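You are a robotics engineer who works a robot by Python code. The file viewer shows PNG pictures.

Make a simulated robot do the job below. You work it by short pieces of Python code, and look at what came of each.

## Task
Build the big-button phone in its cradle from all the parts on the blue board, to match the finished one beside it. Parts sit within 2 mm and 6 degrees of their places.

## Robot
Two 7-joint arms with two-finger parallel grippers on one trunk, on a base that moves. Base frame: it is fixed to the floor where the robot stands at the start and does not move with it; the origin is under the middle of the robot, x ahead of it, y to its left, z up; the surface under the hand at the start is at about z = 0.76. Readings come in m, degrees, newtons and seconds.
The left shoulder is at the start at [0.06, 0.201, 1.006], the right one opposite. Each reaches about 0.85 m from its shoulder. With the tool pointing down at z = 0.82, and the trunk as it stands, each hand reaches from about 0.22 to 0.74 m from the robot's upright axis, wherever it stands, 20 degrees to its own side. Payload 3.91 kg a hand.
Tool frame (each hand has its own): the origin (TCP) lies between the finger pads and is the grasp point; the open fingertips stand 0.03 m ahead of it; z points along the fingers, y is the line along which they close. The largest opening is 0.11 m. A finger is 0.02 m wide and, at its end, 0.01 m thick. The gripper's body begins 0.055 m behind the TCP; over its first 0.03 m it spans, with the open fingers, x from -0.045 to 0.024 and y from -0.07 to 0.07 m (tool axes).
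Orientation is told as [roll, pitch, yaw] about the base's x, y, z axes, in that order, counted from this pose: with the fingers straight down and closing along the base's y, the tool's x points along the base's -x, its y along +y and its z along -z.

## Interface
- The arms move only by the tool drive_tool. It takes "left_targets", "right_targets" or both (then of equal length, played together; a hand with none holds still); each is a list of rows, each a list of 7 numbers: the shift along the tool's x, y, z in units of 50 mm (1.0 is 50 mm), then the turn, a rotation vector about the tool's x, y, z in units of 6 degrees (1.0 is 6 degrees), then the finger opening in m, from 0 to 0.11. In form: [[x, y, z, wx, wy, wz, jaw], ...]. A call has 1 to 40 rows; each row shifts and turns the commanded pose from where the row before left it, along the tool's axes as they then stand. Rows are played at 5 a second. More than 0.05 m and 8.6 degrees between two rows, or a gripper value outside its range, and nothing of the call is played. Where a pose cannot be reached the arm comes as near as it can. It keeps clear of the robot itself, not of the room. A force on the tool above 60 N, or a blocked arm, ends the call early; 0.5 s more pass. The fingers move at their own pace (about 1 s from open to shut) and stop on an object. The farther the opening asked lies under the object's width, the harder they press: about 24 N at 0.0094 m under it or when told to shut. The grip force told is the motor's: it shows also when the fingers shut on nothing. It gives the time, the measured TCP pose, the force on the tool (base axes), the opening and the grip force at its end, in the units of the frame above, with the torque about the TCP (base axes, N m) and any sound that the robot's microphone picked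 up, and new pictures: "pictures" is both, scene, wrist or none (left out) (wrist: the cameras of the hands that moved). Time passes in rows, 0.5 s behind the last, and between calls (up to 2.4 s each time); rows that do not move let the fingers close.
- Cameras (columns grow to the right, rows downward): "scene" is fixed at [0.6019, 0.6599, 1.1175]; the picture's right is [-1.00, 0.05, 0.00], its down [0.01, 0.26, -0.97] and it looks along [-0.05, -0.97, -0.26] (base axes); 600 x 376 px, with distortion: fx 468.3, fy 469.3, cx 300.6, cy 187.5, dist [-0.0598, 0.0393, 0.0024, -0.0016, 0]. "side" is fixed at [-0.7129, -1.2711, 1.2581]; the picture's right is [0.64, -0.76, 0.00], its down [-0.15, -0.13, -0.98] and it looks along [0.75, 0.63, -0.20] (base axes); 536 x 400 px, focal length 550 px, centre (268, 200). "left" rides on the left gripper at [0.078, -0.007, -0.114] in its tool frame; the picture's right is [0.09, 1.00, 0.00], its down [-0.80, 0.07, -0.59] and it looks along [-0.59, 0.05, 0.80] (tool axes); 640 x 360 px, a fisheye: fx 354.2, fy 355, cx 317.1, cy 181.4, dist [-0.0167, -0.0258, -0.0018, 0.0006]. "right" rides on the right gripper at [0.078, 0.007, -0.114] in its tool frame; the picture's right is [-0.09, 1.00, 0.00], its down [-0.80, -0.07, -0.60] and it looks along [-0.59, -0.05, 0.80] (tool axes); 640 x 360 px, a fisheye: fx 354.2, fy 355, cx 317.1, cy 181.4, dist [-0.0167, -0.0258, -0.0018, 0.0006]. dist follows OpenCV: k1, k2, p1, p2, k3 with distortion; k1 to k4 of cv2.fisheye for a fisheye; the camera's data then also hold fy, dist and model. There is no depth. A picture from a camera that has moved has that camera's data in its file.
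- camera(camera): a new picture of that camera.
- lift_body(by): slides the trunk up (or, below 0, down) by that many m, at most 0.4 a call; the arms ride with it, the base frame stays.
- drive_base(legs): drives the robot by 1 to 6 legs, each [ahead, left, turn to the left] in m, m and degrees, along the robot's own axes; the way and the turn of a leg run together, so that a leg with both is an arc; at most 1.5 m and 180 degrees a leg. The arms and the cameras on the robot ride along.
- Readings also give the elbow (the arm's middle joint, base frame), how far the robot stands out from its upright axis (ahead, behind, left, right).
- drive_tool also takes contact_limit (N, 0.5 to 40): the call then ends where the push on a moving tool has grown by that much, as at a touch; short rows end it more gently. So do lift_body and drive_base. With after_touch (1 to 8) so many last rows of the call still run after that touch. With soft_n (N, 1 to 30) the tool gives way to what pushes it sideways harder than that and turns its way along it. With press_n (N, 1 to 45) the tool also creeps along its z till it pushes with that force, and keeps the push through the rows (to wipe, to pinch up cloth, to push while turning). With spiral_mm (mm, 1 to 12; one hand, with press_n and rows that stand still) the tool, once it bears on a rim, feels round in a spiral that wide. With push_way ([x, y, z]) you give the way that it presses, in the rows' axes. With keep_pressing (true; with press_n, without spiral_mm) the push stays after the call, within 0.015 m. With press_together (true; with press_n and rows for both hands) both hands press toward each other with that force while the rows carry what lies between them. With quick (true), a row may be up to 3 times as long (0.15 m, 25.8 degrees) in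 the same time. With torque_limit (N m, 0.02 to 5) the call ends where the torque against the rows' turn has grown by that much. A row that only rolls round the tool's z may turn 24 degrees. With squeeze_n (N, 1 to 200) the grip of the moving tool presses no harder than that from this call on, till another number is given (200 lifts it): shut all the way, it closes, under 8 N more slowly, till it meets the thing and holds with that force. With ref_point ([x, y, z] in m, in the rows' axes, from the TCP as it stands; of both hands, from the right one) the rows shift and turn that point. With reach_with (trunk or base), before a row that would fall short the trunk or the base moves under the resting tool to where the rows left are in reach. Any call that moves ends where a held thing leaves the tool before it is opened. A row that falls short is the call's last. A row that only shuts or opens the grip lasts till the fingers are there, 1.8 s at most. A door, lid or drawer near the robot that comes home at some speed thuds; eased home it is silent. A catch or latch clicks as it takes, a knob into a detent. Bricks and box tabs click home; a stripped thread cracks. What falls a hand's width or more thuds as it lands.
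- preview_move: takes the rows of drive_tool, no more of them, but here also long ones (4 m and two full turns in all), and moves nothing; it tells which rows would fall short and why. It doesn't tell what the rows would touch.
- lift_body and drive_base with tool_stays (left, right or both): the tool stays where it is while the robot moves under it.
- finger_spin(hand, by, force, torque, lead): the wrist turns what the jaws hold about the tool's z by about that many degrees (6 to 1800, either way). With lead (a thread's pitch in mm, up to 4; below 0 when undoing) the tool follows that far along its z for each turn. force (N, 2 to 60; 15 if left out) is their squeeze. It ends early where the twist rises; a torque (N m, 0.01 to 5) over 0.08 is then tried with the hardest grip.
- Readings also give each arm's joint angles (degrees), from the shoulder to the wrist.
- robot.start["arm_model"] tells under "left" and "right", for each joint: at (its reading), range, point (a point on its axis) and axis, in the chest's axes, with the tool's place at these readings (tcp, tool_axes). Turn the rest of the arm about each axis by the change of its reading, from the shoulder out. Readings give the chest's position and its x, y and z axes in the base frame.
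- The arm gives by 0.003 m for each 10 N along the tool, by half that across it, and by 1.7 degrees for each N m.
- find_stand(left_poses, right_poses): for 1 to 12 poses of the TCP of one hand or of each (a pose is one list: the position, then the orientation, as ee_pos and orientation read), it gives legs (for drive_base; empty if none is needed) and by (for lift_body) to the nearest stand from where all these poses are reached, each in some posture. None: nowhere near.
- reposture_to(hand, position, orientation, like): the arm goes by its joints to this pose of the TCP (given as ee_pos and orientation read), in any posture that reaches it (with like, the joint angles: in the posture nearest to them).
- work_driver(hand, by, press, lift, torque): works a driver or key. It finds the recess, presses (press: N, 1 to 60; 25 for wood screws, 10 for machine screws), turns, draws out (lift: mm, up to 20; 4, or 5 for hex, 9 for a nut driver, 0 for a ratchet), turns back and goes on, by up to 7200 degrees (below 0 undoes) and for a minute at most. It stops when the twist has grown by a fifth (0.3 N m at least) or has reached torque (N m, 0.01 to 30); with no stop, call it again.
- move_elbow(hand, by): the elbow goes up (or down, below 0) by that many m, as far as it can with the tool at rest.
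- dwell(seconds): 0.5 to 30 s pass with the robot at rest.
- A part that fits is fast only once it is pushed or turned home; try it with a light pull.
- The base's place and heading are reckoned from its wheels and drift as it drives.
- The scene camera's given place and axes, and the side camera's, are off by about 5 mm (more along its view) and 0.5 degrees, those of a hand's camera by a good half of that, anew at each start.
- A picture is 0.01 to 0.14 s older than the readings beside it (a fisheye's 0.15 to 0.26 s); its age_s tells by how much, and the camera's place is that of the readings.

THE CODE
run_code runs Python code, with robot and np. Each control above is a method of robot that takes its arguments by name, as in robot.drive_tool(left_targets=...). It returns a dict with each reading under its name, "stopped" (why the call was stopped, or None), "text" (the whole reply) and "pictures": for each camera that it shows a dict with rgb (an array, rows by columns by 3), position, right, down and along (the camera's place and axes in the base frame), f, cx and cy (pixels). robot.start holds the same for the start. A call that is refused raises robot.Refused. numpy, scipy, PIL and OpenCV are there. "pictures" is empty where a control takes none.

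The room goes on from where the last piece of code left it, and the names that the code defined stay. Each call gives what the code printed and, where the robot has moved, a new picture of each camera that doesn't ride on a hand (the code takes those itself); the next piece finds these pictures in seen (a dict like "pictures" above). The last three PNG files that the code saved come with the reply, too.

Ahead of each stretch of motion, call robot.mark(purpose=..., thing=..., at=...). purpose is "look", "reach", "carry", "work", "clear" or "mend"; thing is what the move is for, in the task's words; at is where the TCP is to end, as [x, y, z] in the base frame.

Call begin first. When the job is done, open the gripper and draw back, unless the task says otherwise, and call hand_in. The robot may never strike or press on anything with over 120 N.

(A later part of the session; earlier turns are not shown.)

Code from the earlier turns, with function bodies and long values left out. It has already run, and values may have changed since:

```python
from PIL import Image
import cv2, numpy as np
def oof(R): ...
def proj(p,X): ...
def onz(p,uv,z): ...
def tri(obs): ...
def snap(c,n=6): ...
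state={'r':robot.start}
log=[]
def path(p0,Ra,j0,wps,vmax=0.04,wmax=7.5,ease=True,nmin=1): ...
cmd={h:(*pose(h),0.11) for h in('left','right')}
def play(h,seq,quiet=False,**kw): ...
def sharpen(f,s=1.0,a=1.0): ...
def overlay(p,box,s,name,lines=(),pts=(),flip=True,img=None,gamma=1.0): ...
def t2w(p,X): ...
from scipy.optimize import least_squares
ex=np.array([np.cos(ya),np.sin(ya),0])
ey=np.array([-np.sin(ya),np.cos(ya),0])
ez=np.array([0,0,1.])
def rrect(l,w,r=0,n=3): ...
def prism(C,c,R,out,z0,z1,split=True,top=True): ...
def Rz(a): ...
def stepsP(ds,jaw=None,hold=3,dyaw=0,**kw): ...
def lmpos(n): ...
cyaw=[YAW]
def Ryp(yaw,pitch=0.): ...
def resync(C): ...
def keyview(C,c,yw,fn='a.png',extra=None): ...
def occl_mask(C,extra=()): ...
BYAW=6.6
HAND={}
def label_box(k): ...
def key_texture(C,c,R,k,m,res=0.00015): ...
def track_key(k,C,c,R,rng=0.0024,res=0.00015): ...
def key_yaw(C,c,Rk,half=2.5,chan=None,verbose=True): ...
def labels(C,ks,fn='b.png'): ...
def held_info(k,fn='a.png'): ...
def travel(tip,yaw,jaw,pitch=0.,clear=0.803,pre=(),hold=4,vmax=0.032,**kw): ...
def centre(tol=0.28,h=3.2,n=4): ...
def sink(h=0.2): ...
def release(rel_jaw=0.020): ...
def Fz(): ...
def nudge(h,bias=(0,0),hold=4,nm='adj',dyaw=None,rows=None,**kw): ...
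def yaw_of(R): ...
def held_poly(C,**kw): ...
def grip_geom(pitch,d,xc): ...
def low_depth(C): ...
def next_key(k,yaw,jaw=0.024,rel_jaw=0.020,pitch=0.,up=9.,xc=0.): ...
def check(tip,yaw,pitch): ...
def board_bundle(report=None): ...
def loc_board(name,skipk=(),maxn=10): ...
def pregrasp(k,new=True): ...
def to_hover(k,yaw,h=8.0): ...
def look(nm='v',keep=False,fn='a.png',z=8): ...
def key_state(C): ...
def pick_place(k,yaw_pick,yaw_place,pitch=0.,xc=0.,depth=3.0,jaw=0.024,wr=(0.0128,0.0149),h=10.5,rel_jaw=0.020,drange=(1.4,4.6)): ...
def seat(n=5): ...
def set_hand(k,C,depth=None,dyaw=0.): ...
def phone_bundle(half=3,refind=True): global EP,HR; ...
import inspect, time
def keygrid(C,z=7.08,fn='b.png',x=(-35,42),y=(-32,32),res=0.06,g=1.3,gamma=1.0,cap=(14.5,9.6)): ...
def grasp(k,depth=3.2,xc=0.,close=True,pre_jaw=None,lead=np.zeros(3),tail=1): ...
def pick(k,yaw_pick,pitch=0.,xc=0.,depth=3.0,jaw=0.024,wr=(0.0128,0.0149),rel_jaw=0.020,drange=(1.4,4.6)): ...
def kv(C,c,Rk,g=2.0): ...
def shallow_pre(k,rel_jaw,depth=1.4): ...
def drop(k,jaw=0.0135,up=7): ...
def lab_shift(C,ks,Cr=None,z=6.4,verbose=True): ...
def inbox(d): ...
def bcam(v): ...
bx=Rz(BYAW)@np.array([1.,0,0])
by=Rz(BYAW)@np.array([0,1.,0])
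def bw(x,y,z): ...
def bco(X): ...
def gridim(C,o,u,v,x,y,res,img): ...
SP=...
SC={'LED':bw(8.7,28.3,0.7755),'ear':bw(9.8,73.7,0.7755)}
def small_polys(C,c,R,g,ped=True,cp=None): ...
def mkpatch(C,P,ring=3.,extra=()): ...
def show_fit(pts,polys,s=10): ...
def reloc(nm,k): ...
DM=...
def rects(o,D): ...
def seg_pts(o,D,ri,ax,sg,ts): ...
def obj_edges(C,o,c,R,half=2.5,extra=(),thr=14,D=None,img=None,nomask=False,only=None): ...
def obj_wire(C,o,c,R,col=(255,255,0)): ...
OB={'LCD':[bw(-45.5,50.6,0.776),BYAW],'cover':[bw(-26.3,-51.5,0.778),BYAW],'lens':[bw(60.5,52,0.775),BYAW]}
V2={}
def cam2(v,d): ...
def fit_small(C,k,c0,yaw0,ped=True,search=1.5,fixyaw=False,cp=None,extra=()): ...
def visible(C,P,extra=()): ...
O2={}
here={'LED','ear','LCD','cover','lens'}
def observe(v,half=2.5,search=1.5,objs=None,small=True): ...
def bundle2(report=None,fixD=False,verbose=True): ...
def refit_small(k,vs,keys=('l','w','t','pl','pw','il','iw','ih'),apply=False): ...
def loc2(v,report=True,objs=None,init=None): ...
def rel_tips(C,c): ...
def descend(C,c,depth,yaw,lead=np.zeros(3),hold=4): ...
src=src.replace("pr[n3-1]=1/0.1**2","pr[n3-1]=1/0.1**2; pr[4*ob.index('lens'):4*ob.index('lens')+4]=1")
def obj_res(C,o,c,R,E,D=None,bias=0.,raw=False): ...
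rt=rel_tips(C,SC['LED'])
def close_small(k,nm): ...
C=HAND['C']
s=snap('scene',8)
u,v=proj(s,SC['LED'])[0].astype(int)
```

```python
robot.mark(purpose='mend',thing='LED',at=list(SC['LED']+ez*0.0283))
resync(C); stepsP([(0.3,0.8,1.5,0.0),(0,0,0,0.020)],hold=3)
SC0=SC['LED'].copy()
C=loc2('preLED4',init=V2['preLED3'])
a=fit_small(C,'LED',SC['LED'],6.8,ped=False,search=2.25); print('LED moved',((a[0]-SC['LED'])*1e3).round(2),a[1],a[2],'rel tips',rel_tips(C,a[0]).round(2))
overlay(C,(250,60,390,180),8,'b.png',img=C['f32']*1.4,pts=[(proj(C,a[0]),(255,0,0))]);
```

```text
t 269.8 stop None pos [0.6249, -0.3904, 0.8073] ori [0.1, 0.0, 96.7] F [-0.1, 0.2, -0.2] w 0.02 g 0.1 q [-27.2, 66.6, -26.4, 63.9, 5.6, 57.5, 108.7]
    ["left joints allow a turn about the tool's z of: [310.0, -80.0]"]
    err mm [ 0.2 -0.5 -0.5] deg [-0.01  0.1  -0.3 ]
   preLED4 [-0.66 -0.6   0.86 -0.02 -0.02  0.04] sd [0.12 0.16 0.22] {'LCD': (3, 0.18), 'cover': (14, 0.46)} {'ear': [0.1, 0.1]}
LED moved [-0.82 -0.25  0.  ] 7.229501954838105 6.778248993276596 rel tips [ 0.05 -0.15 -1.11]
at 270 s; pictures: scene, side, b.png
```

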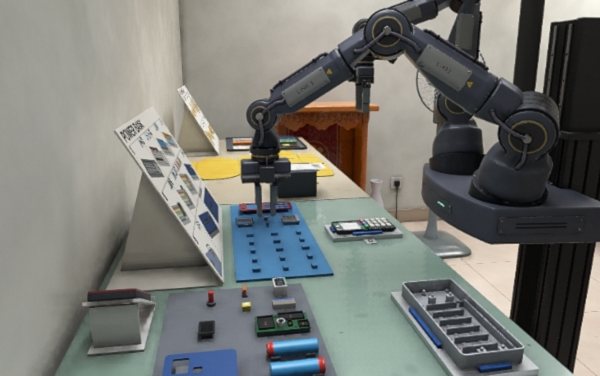

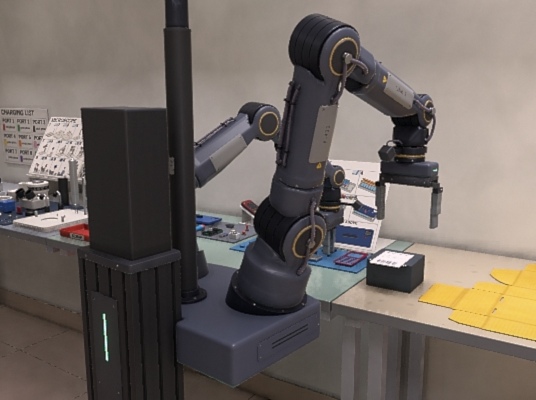

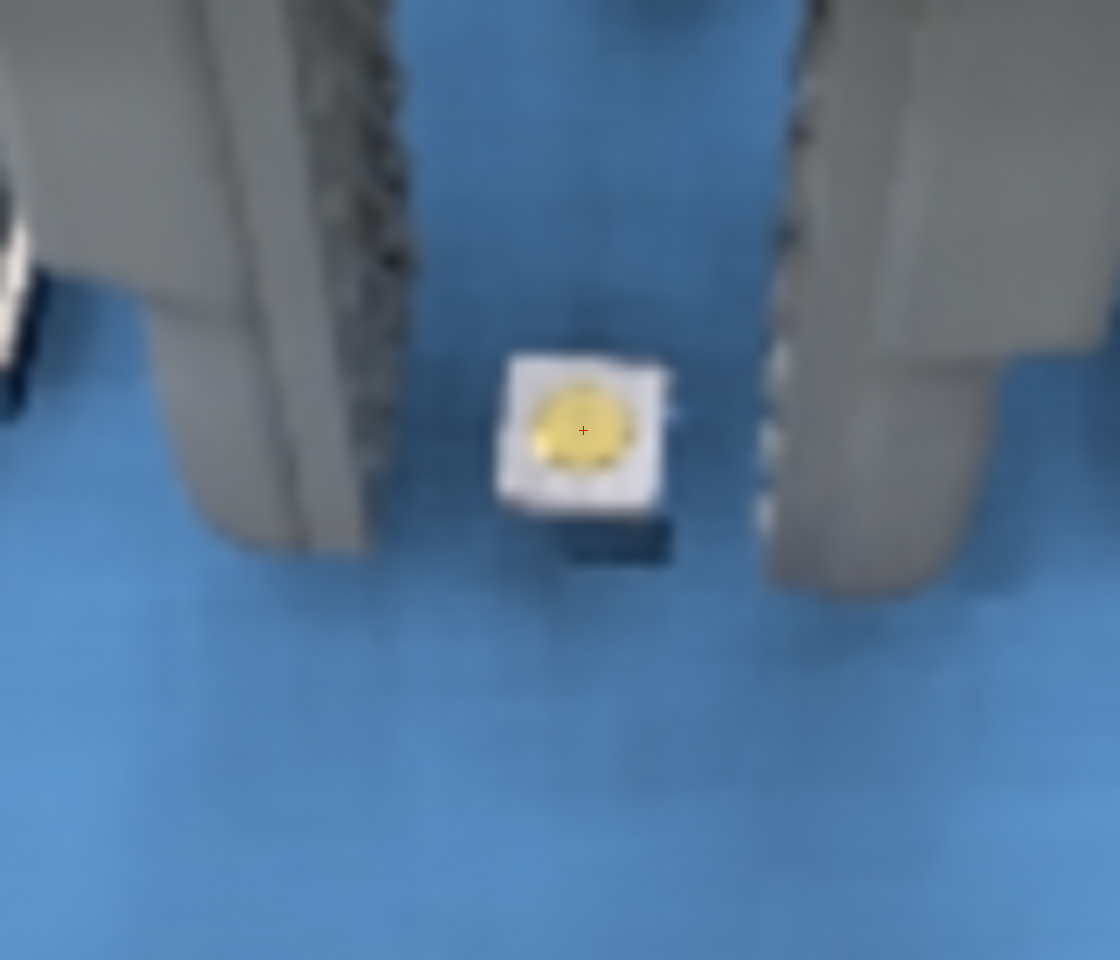

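```python
SCB={'LED':SC0}   # the bundle keeps the old place
LEDnow=a[0].copy()
resync(C); stepsP([(0.45,0,-2.9)],hold=4)
C=loc2('preLED5',init=V2['preLED4']); rt=rel_tips(C,LEDnow); print('LED rel tips',rt.round(2),oof(C['tcp'][1]))
def close_small(k,nm,c,init=None):
    stepsP([(0,0,0,0.0),(0,0,0,0.0)],hold=0); here.discard(k)
    C=loc2(nm,init=init); t,R=C['tcp']; c0=c+R[:,1]*(-0.0001-R[:,1]@(c-t)); print('w',state['r']['left_width'],'depth',rel_tips(C,c)[2].round(2))
    if state['r']['left_width']<0.004: return C
    a=fit_small(C,k,c0,yaw_of(R)-90,ped=False,search=0.75,fixyaw=True)
    HAND.update(k=k,c=R.T@(a[0]-t),R=R.T@Rz(yaw_of(R)-90),C=C,depth=rel_tips(C,a[0])[2]); print('in hand',(HAND['c']*1e3).round(2),'moved',((a[0]-c)*1e3).round(2),'fit',round(a[2],1))
    o=rrect(SP[k]['l'],SP[k]['w'])*1e-3; o=np.vstack([o,o[:1]])
    overlay(C,(270,90,370,170),10,'b.png',[(proj(C,a[0]+np.c_[o,np.zeros(5)]@(R@HAND['R']).T),(255,0,0))],img=C['f32']*1.4); return C
if 1.5<rt[2]<2.5: C=close_small('LED','clLED2',LEDnow,V2['preLED5'])
```

```text
t 271.3 stop None pos [0.6262, -0.389, 0.8032] ori [0.1, 0.0, 96.7] F [-0.6, -1.4, -0.4] w 0.02 g 0.0 q [-27.0, 67.0, -26.4, 63.5, 5.7, 57.4, 108.6]
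    ["left joints allow a turn about the tool's z of: [310.0, -80.0]"]
    err mm [ 1.4  1.3 -1.4] deg [-0.01  0.1  -0.3 ]
   preLED5 [-0.46 -1.46  1.09 -0.04  0.03  0.03] sd [0.11 0.15 0.21] {'LCD': (3, 0.16), 'cover': (16, 0.38)} {'ear': [0.1, -0.0]}
LED rel tips [-1.35  0.06  1.76] [ 0.0996  0.0082 96.7958]
t 273.3 stop None pos [0.6259, -0.3899, 0.8055] ori [0.4, 0.0, 96.7] F [-2.2, 0.6, 4.6] w 0.0043 g 7.7 q [-26.8, 66.9, -26.2, 63.2, 5.8, 58.1, 108.4]
    ["left joints allow a turn about the tool's z of: [310.0, -80.0]"]
    err mm [0.1 0.4 0.9] deg [-0.05  0.4  -0.3 ]
   clLED2 [-0.56 -0.74  0.99 -0.03  0.01  0.02] sd [0.13 0.16 0.25] {'LCD': (4, 0.17), 'cover': (14, 0.38)} {}
w 0.0043 depth -0.36
in hand [-0.53  3.25 30.39] moved [-2.72  0.2  -0.01] fit 8.5
at 273 s; pictures: scene, side, b.png
```

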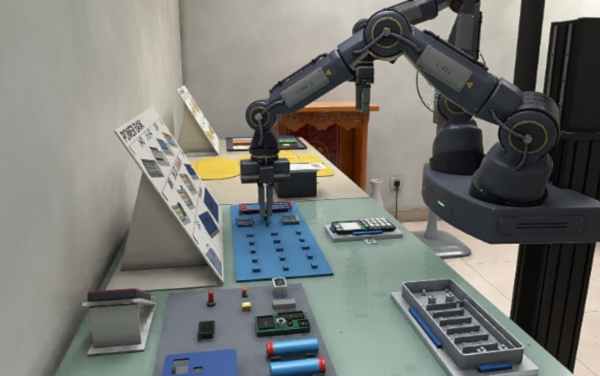

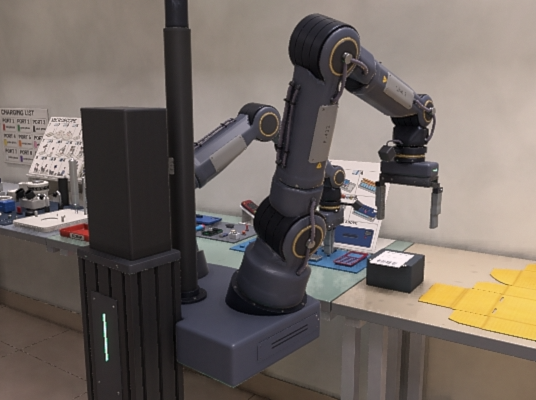

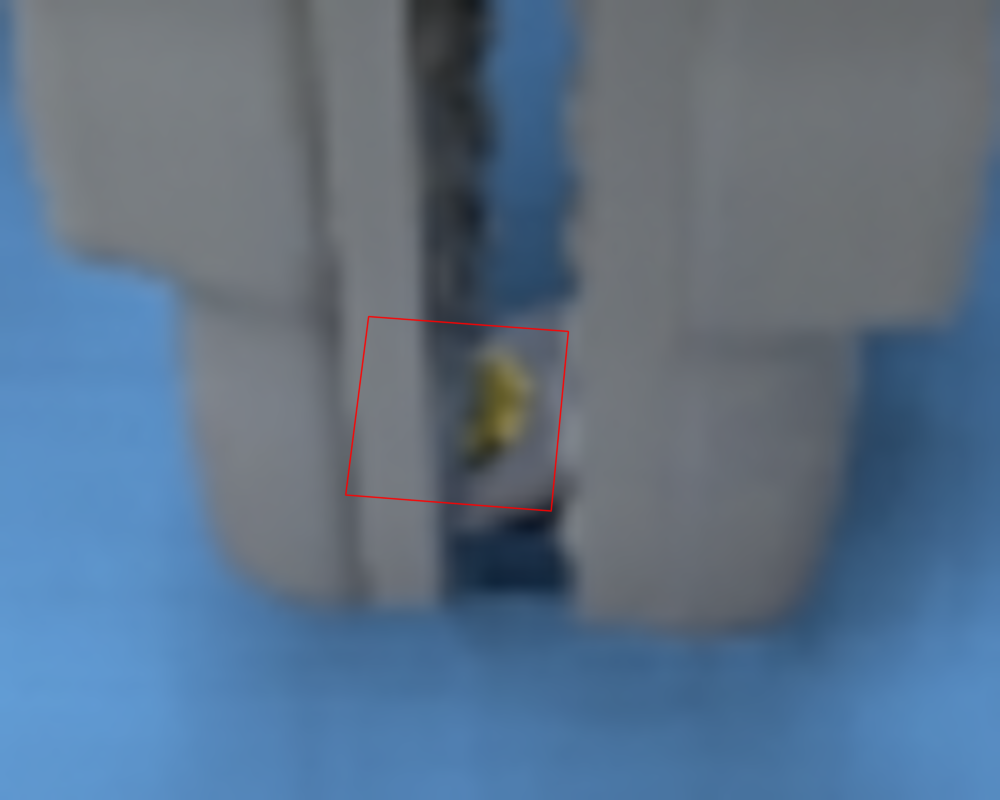

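```python
HAND['k']=None
robot.mark(purpose='mend',thing='LED',at=list(cmd['left'][0]+ez*0.003))
stepsP([(0,0,0,0.0046),(0,0,0,0.0046),(0.3,0,0.9,0.0046),(1.0,0,1.0,0.0078),(1.0,0,1.1,0.011),(0,0,0,0.011),(0,0,0,0.011),(-0.8,0,0.5,0.020)],hold=4)
C=loc2('preLED6',init=V2['preLED5'])
a=fit_small(C,'LED',LEDnow,6.8,ped=False,search=3); print('LED moved',((a[0]-LEDnow)*1e3).round(2),a[1],a[2],'rel tips',rel_tips(C,a[0]).round(2))
overlay(C,(250,60,390,180),8,'b.png',img=C['f32']*1.4,pts=[(proj(C,a[0]),(255,0,0))]);
```

```text
t 277.1 stop None pos [0.6272, -0.3878, 0.808] ori [0.2, 0.0, 96.7] F [-0.6, 0.5, -0.4] w 0.0199 g 0.0 q [-26.8, 66.9, -26.5, 62.8, 5.6, 58.3, 108.4]
    ["left joints allow a turn about the tool's z of: [310.0, -80.0]"]
    err mm [ 0.7  2.4 -2.2] deg [-0.02  0.2  -0.3 ]
   preLED6 [-0.45 -0.7   0.59 -0.01  0.    0.06] sd [0.12 0.15 0.21] {'LCD': (3, 0.15), 'cover': (14, 0.31)} {'ear': [0.1, 0.0]}
LED moved [ 2.65 -0.48  0.  ] 6.510571641668311 6.6594894154104 rel tips [-0.68 -2.52 -2.17]
at 277 s; pictures: scene, side, b.png
```

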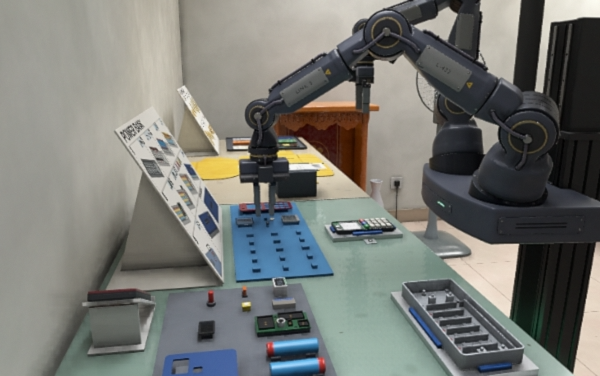

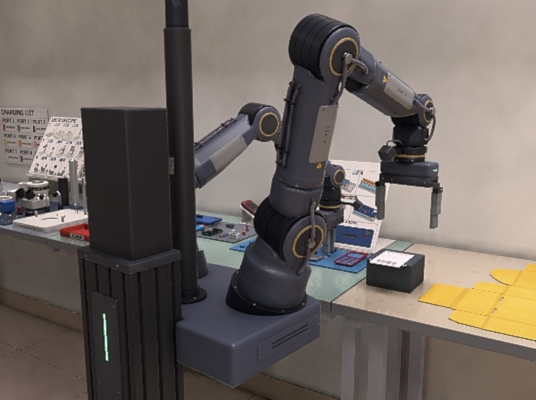

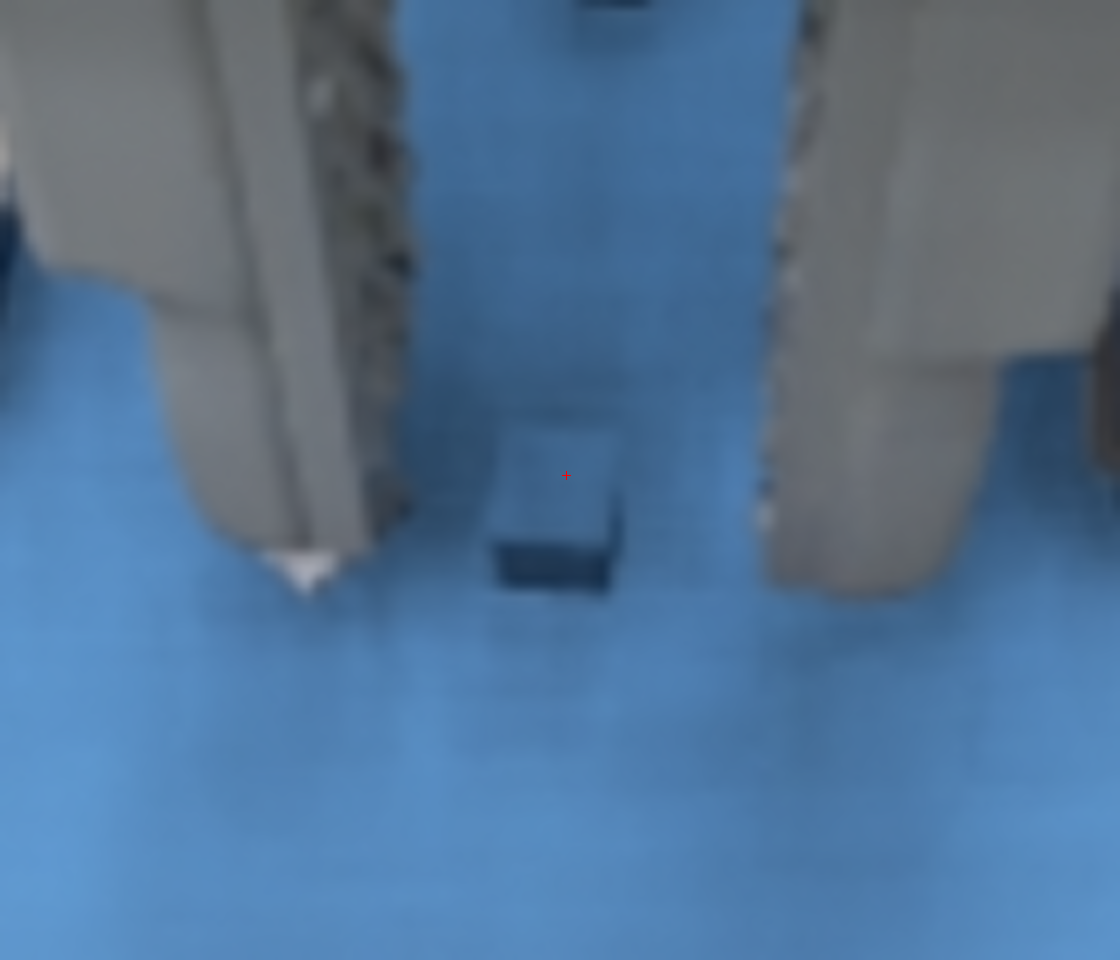

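```python
q=onz(C,np.array([[390-310/8-.5,180-590/8-.5]]),0.7686)[0]; print(bco(q),rel_tips(C,q))
c=q+by*0.0064; rt=rel_tips(C,c)
robot.mark(purpose='mend',thing='LED',at=list(c+ez*0.04))
resync(C); stepsP([(rt[0]*0.6,rt[1]*0.6,1.0),(rt[0]*0.4,rt[1]*0.4,0)],hold=4)
C=loc2('preLED7',init=V2['preLED6'],objs={'LCD','cover'})
overlay(C,(250,50,390,170),10,'b.png',img=C['f32']*1.4,pts=[(proj(C,c),(255,0,0))]);
```

```text
[ -4.4707  22.9247 768.6   ] [-15.5057  -7.6745  -9.9561]
t 278.4 stop None pos [0.6137, -0.3923, 0.8075] ori [0.2, 0.0, 96.7] F [-0.2, 1.0, -0.3] w 0.0199 g 0.0 q [-28.5, 65.3, -26.6, 67.0, 5.6, 56.1, 109.1]
    ["left joints allow a turn about the tool's z of: [310.0, -80.0]"]
    err mm [ 1.5 -0.9 -2.1] deg [-0.02  0.2  -0.3 ]
   preLED7 [-0.13 -0.34  1.03  0.    0.    0.03] sd [0.15 0.16 0.3 ] {'LCD': (2, 0.16), 'cover': (14, 0.35)} {}
at 278 s; pictures: scene, side, b.png
```

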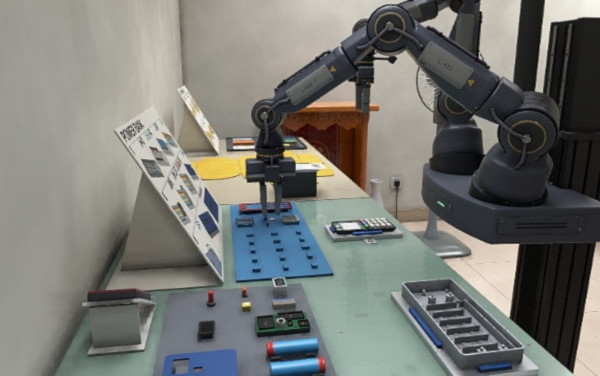

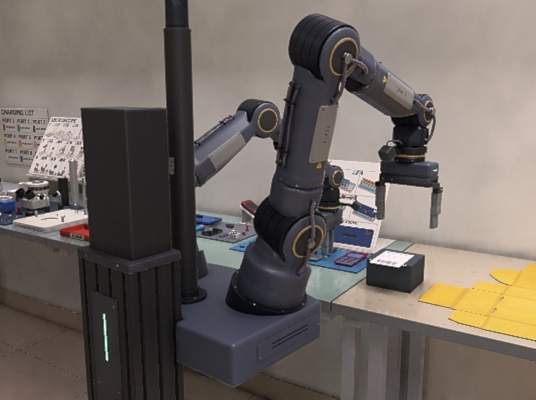

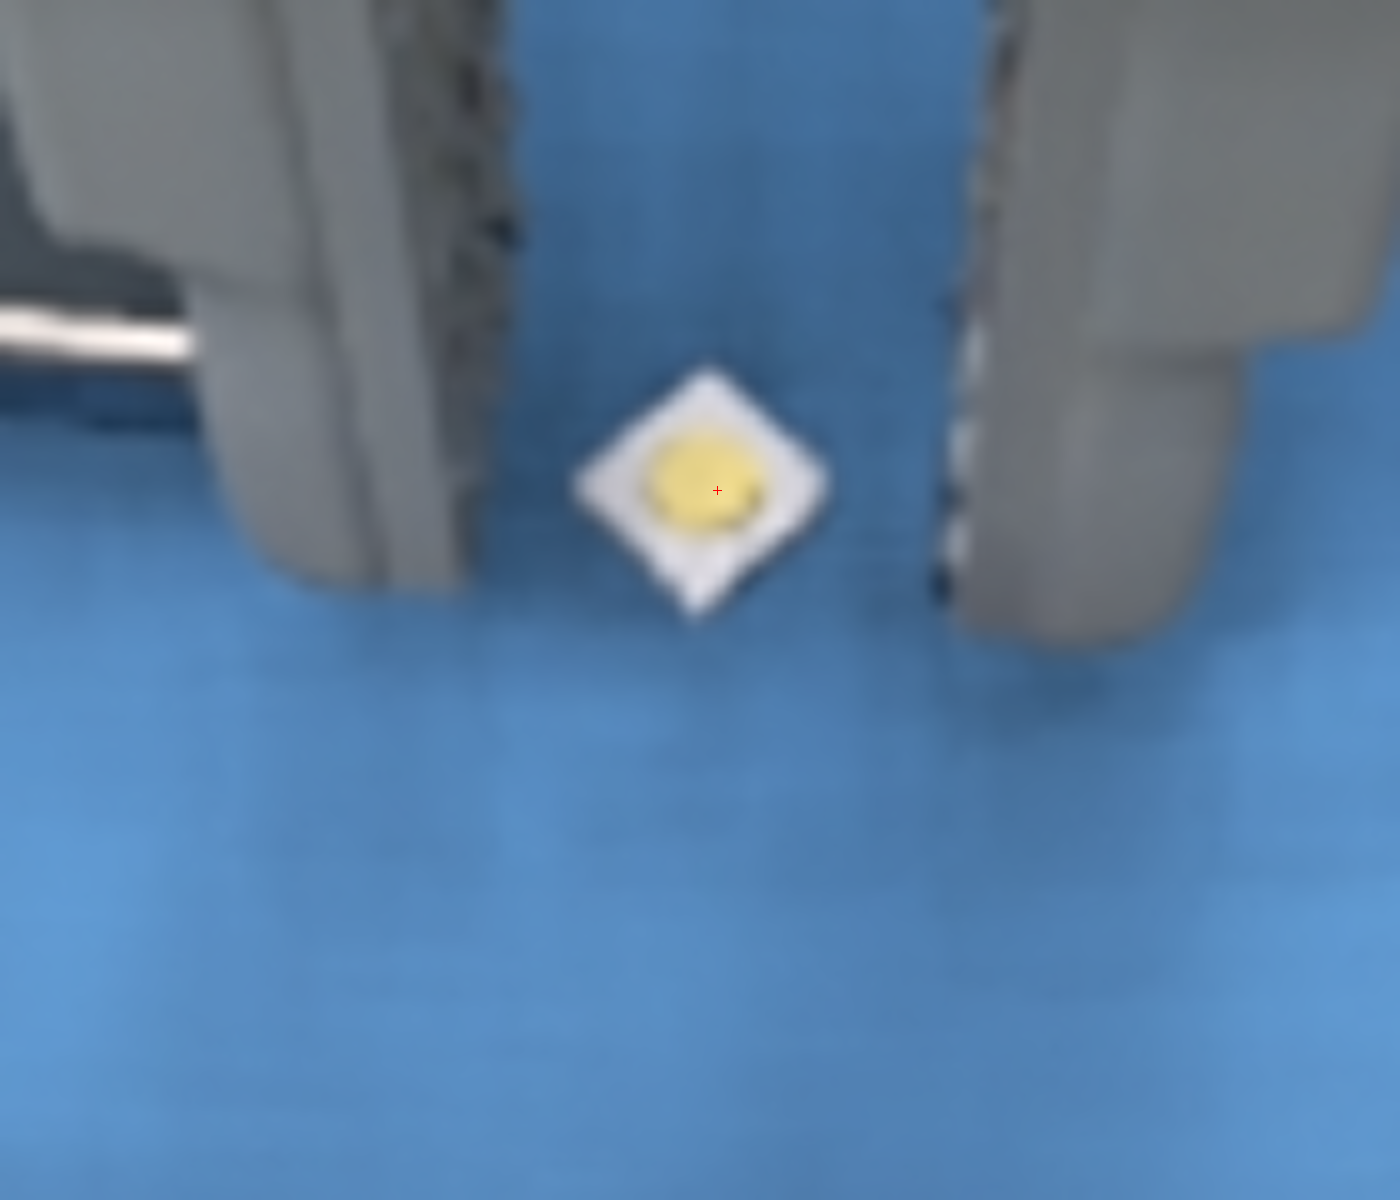

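```python
C7=C; C6=cam2('preLED6',V2['preLED6'])
# the empty stand: top size and place, board height
def fit_box(C,c0,l,w,h,free=(0,1,2,3,4)):
    x0=np.array([0,0,l,w,h],float)
    def PP(x): return prism(C,c0+np.r_[x[:2],0]*1e-3,Rz(BYAW),rrect(x[2]*1e-3,x[3]*1e-3),-x[4]*1e-3,0,split=False)
    def un(y): x=x0.copy(); x[list(free)]+=y-10; return x
    y=np.full(len(free),10.)
    for it in range(2):
        pt=mkpatch(C,PP(un(y)),4); s=least_squares(lambda y:pt.resid(PP(un(y))),y,diff_step=.006,loss='soft_l1',f_scale=6,max_nfev=20); y=s.x
    x=un(y); return c0+np.r_[x[:2],0]*1e-3,x[2:],pt,PP(x)
for z in(0.7737,0.7747):
    pc,dm,pt,P=fit_box(C6,bw(9.8,29.4,z),7,7,7); print(z,bco(pc).round(2),dm.round(2))
a=fit_small(C7,'LED',c,50.,ped=False,search=1.5); print('LED',bco(a[0]).round(2),a[1],a[2]); LEDnow,LEDyaw=a[0],a[1]
Image.fromarray(show_fit([pt,a[3]],[P,a[4]],12)).save('b.png')
Image.fromarray(np.hstack([gridim(Cc,bw(0,0,z),bx,by,(-40,25),(5,60),0.09,sharpen(Cc['f32'],1,.6)*1.4) for Cc,z in[(C7,0.7686),(cam2('clLED',V2['clLED']),0.7675)]])).save('a.png')
```

```text
0.7737 [  9.84  28.72 773.7 ] [6.85 7.7  6.38]
0.7747 [  9.9   28.22 774.7 ] [6.8  7.65 6.33]
LED [ -5.09  29.5  768.6 ] 55.243826904486575 7.301825436826408
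at 278 s; pictures: b.png, a.png
```

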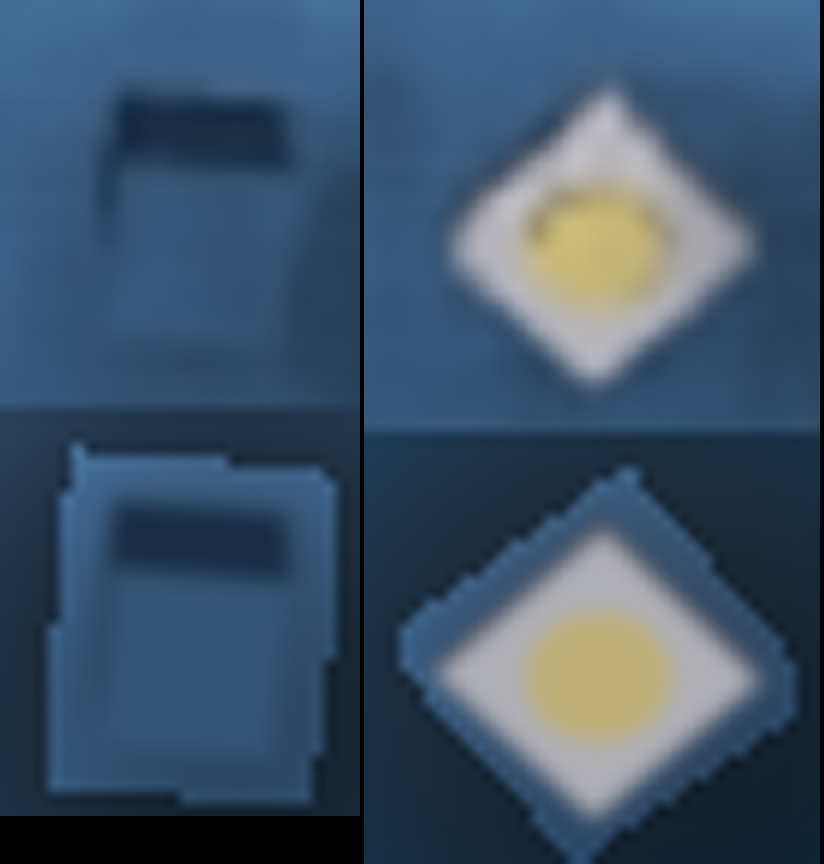

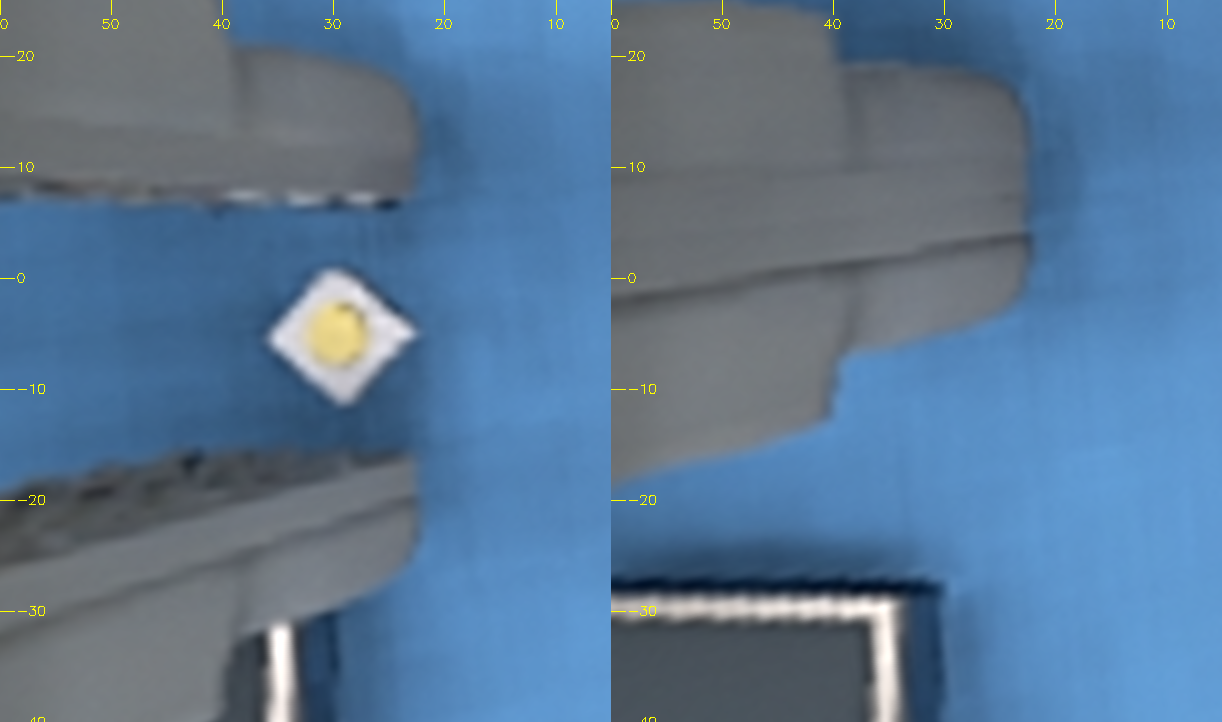

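```python
PSI=LEDyaw+90; vv=Rz(PSI)@np.array([-1.,0,0]); uu=Rz(PSI)@np.array([0,1.,0])
LEDnow=onz(C7,proj(C7,LEDnow),0.7693)[0]
tip=LEDnow-vv*0.00475; tip[2]=0.7800
print(check(tip,PSI,0.)); tip2=tip.copy(); tip2[2]=0.767; print(check(tip2,PSI,0.))
resync(C7); p,Q,j=cmd['left']; R=Ryp(PSI,0); mid=(p+tip-R@[0,0,.03])/2+ez*0.003
seq=path(p,Q,j,[(mid,Ryp((PSI+cyaw[0])/2,0),0.020),(tip-R@[0,0,.03],R,0.020)],0.03,8.2); seq=[(a,b,0.020 if i<3 else 0.0155) for i,(a,b,_) in enumerate(seq)]
robot.mark(purpose='mend',thing='LED',at=list(tip2+ez*0.03))
play('left',seq+[seq[-1]]*4); cyaw[0]=PSI
C=loc2('preLED8',objs={'LCD','cover','ear'})
overlay(C,(0,0,640,260),2.55,'a.png',sum([obj_wire(C,o,OB[o][0],Rz(OB[o][1])) for o in ['LCD','cover']],[]),pts=[(proj(C,[LEDnow,SC['ear']]),(255,0,0))],img=C['f32']*1.2);
a=fit_small(C,'LED',LEDnow,LEDyaw,ped=False,search=1.5); X,rr=tri([(C,proj(C,a[0])[0]),(C7,proj(C7,LEDnow)[0])]); print(bco(X).round(2),rr,a[1],a[2])
```

```text
every row is in reach
every row is in reach
t 280.9 stop None pos [0.6073, -0.3878, 0.8092] ori [0.1, 0.0, 145.1] F [-0.3, 0.3, -1.5] w 0.0168 g 0.1 q [-33.8, 66.8, -37.2, 69.5, 17.7, 56.2, 149.9]
    ["left joints allow a turn about the tool's z of: [360.0, -40.0]"]
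    err mm [-0.4  1.1 -0.8] deg [-0.08  0.06 -0.14]
   preLED8 [-0.13 -0.63  1.   -0.04  0.02  0.02] sd [0.11 0.13 0.16] {'LCD': (2, 0.13), 'cover': (58, 0.26)} {'ear': [0.0, -0.0]}
[ -5.03  29.06 769.44] [array([-0.,  0.]), array([-0., -0.])] 56.878104065470126 8.340177313800321
at 281 s; pictures: scene, side, a.png
```

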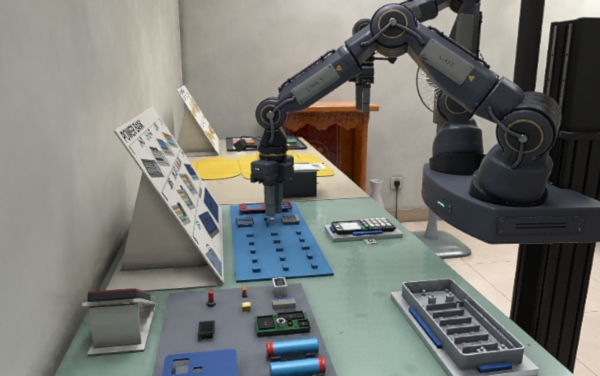

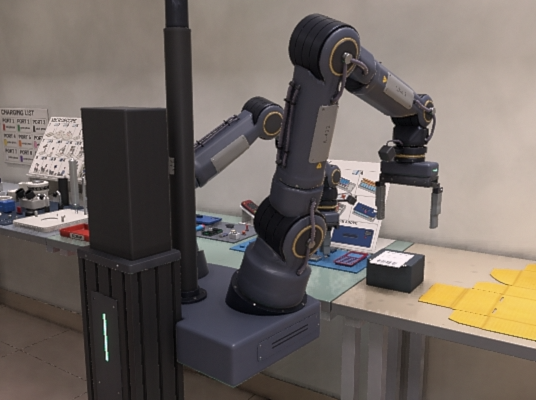

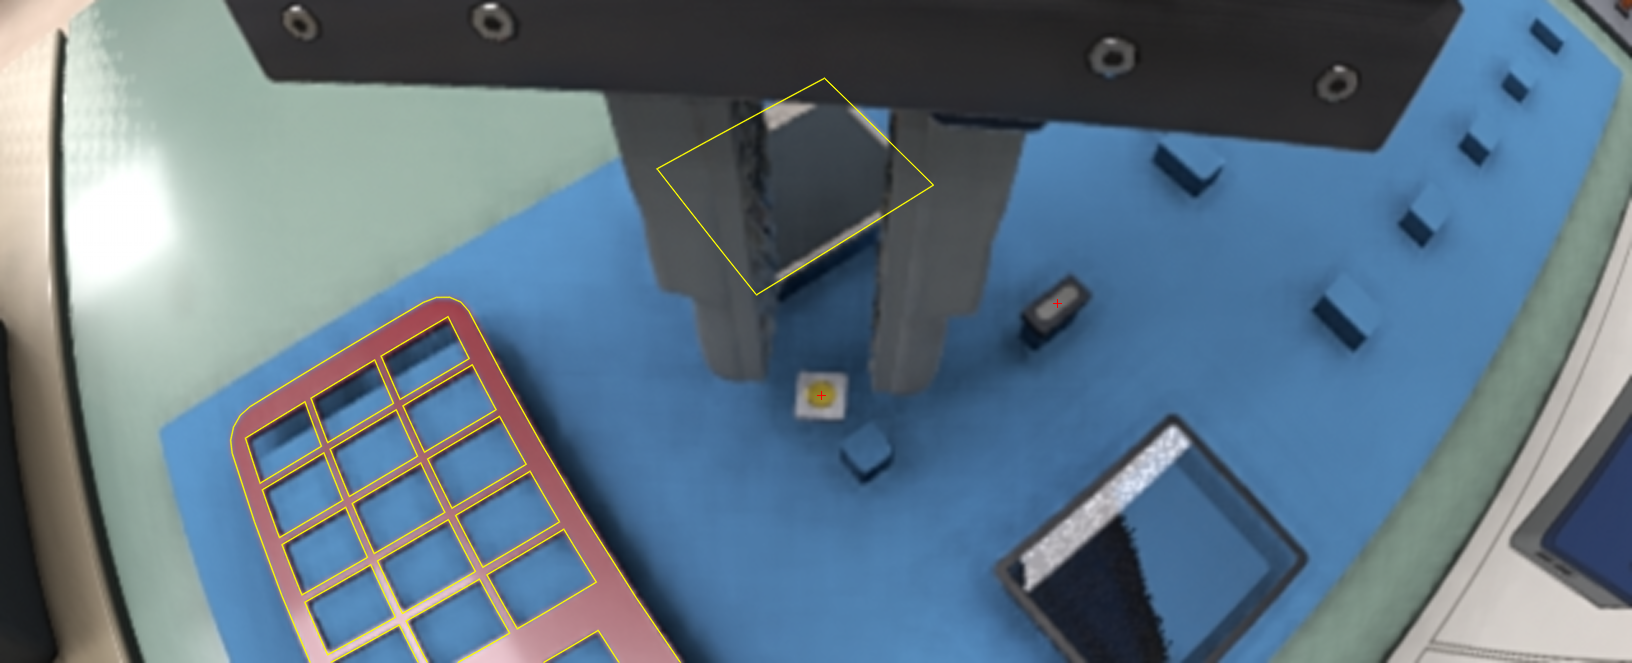

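```python
C8=C; LEDnow=X; LEDyaw=56.0
def fit_ped_multi(Cs,c0,l,w,h):
    x0=np.array([0,0,0,l,w,h,0.])
    def PP(C,x): return prism(C,c0+x[:3]*1e-3,Rz(BYAW+x[6]),rrect(x[3]*1e-3,x[4]*1e-3),-x[5]*1e-3,0,split=True)
    x=x0.copy()
    for it in range(2):
        pts=[mkpatch(C,PP(C,x),4,extra=ex_) for C,ex_ in Cs]; s=least_squares(lambda y:np.concatenate([pt.resid(PP(C,y-10)) for pt,(C,_) in zip(pts,Cs)]+[(y[6:]-10)*30]),x+10,diff_step=.005,loss='soft_l1',f_scale=6,max_nfev=20); x=s.x-10
    return c0+x[:3]*1e-3,x[3:],pts,[PP(C,x) for C,_ in Cs]
pc,dm,pts,Ps=fit_ped_multi([(C6,()),(C8,small_polys(C8,LEDnow,Rz(LEDyaw),SP['LED'],False)[:1])],bw(9.85,28.7,0.774),7,7,6.5)
print(bco(pc).round(2),dm.round(2)); Image.fromarray(show_fit(pts,Ps,12)).save('b.png')
def intool(C,P): t,R=C['tcp']; return (np.atleast_2d(P)-t)@R*1e3
PEDC=pc+np.c_[rrect(dm[0],dm[1]),np.zeros(4)]@Rz(BYAW).T*1e-3; LCDC=OB['LCD'][0]+np.c_[rrect(38,44),np.zeros(4)]@Rz(OB['LCD'][1]).T*1e-3
print('ped',intool(C,PEDC).round(1)); print('LCD',intool(C,LCDC).round(1)); print('LED',intool(C,LEDnow).round(2))
```

```text
[  9.88  28.22 774.07] [ 6.82  7.04  6.31 -0.16]
ped [[ 18.2 -14.3  36.6]
 [ 13.1  -9.8  36.6]
 [ 17.8  -4.5  36.6]
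 [ 22.9  -9.   36.6]]
LCD [[-39.  -19.4  34.1]
 [-67.5   5.7  34.2]
 [-38.5  38.7  34.3]
 [ -9.9  13.6  34.1]]
LED [[ 6.28 -0.15 41.29]]
at 281 s; pictures: b.png
```

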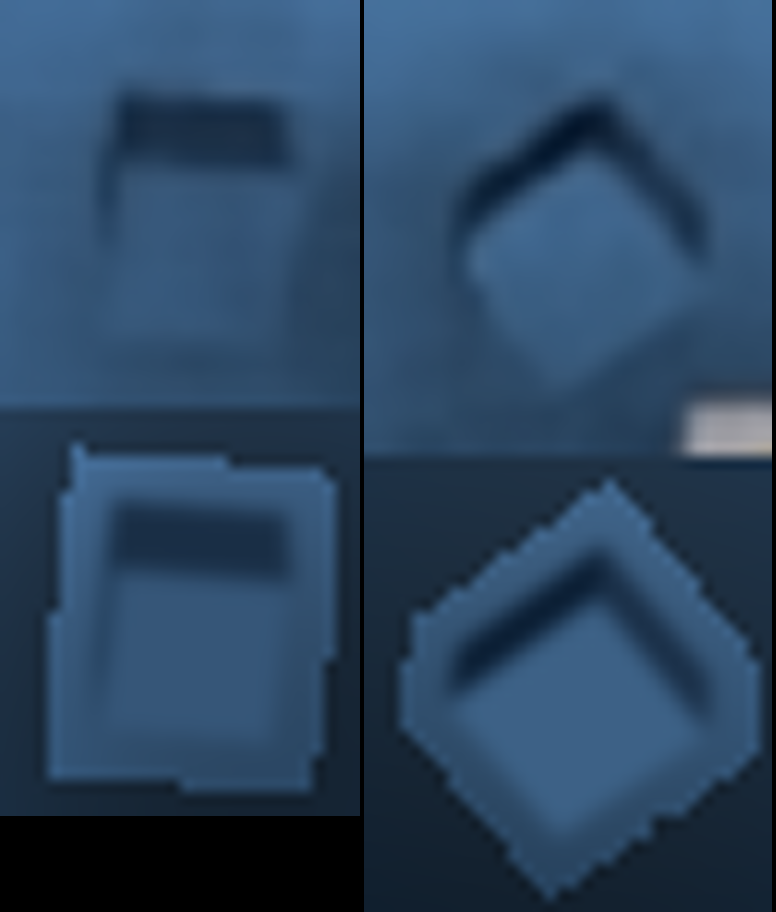

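```python
def stepT(C,dx,dy,dz,hold=4,jaw=None,**kw):
    """dx,dy along the tool's axes, dz up; mm"""
    resync(C); R=Rz(cyaw[0]); v=R@np.array([-dx,dy,0.])+ez*dz; return stepsP([(v@ex,v@ey,v[2])],hold=hold,jaw=jaw,**kw)
def clear_():
    a,b,l=intool(C,PEDC)[:,0].min()-10,-10-intool(C,LCDC)[:,0].max(),intool(C,LEDnow)[0]; print('room: stand %.2f display %.2f'%(a,b),'LED',l.round(2),'tips z %.2f'%(t2w(C,[0,0,.03])[0][2]*1e3)); return a,b,l
stepT(C,1.75,-0.15,-2.2); C=loc2('preLED9',objs={'LCD','cover','ear'},init=V2['preLED8']); a,b,l=clear_()
if min(a,b)>0.5:
    stepT(C,(a-b)/2*0.7+0.1,l[1]*0.7,-(t2w(C,[0,0,.03])[0][2]*1e3-769.8)); C=loc2('preLED10',objs={'LCD','cover','ear'},init=V2['preLED9']); a,b,l=clear_(); print(Fz())
overlay(C,(230,40,410,190),8,'b.png',img=C['f32']*1.4,pts=[(proj(C,LEDnow),(255,0,0))]);
```

```text
t 282.0 stop None pos [0.6086, -0.3899, 0.808] ori [0.1, -0.1, 145.1] F [-0.3, -0.6, -0.5] w 0.0168 g 0.0 q [-33.7, 67.2, -37.2, 68.9, 17.7, 56.4, 150.1]
    ["left joints allow a turn about the tool's z of: [360.0, -40.0]"]
    err mm [ 0.6 -0.8 -0.5] deg [-0.02  0.14 -0.14]
   preLED9 [-1.59 -0.63  1.38 -0.03  0.05 -0.01] sd [0.12 0.12 0.17] {'LCD': (1, 0.12), 'cover': (62, 0.22)} {'ear': [0.1, -0.0]}
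room: stand 1.55 display 1.51 LED [ 4.72 -0.81 40.02] tips z 779.48
t 283.5 stop None pos [0.6081, -0.3887, 0.7991] ori [0.1, 0.1, 145.1] F [0.6, -0.2, 0.2] w 0.0168 g 0.1 q [-33.2, 68.0, -36.9, 69.1, 18.0, 55.2, 149.9]
    ["left joints allow a turn about the tool's z of: [360.0, -40.0]"]
    err mm [ 0.3  0.6 -0.7] deg [-0.14 -0.02 -0.14]
   preLED10 [-0.46 -1.22  0.98 -0.07  0.03 -0.03] sd [0.11 0.11 0.16] {'LCD': (1, 0.1), 'cover': (63, 0.18)} {'ear': [0.1, -0.0]}
room: stand 1.04 display 1.99 LED [ 4.21 -0.24 30.72] tips z 770.16
[0.22 0.11 0.04]
at 284 s; pictures: scene, side, b.png
```

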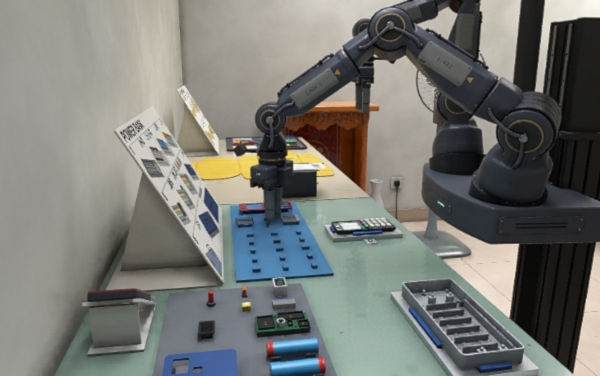

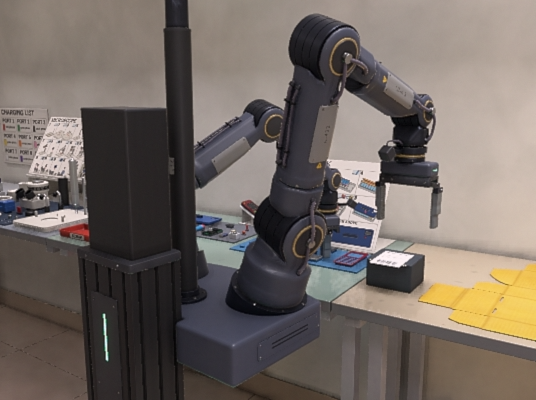

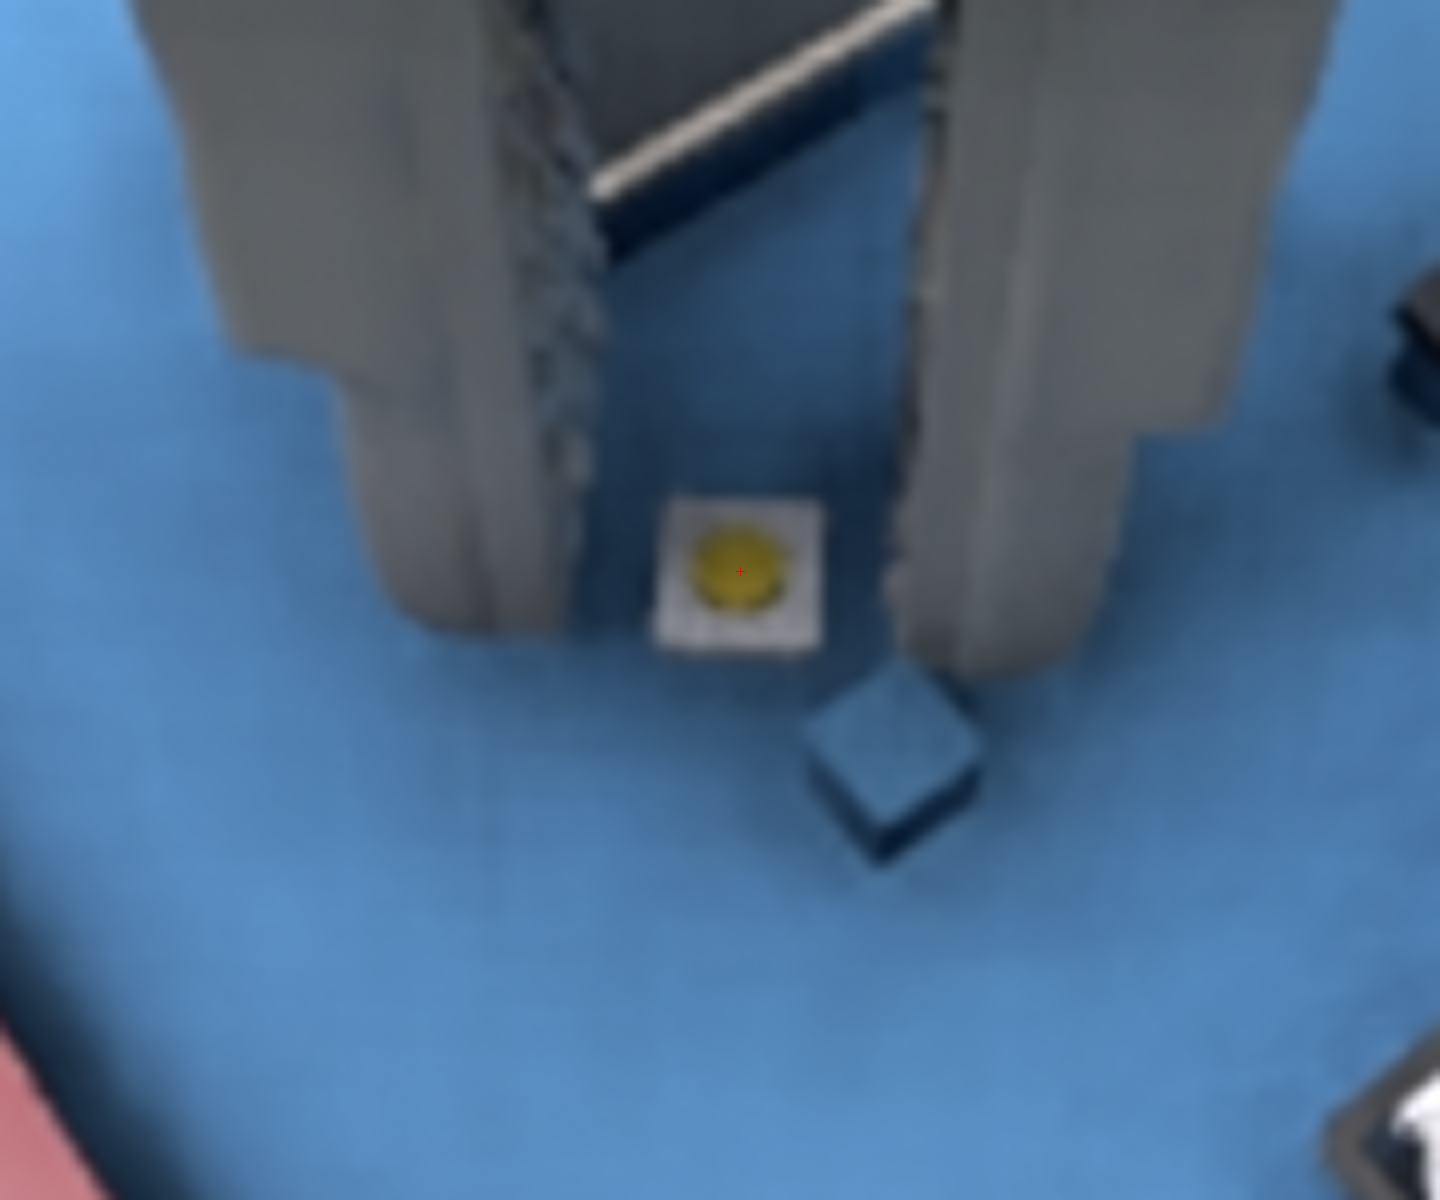

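```python
a=fit_small(C,'LED',LEDnow,58.,ped=False,search=0); print(bco(a[0]),a[1],a[2]); dy=float(np.clip(a[1]-(yaw_of(C['tcp'][1])-90),0,4)); print(dy)
cyaw[0]+=dy
stepT(C,-0.2,-0.2,-3.2,dyaw=dy); C=loc2('preLED11',objs={'LCD','cover','ear'},init=V2['preLED10']); a,b,l=clear_(); print(Fz())
```

```text
[ -5.0517  29.0727 769.4437] 58.023723685726125 8.296950378197465
2.994231619715052
t 285.0 stop None pos [0.6091, -0.3882, 0.7946] ori [0.0, 0.0, 148.0] F [-0.5, 0.5, 0.2] w 0.0167 g 0.1 q [-33.4, 68.6, -37.5, 69.0, 18.7, 54.9, 152.3]
    ["left joints allow a turn about the tool's z of: [360.0, -30.0]"]
    err mm [ 1.1  1.  -2.4] deg [ 0.    0.   -0.24]
   preLED11 [-0.4  -1.14  1.3  -0.1   0.01 -0.09] sd [0.1  0.11 0.15] {'LCD': (1, 0.13), 'cover': (65, 0.19)} {'ear': [0.1, -0.0]}
room: stand 1.53 display 2.63 LED [ 4.24  0.31 26.85] tips z 766.30
[-0.2  -0.35  0.29]
at 285 s; pictures: scene, side
```

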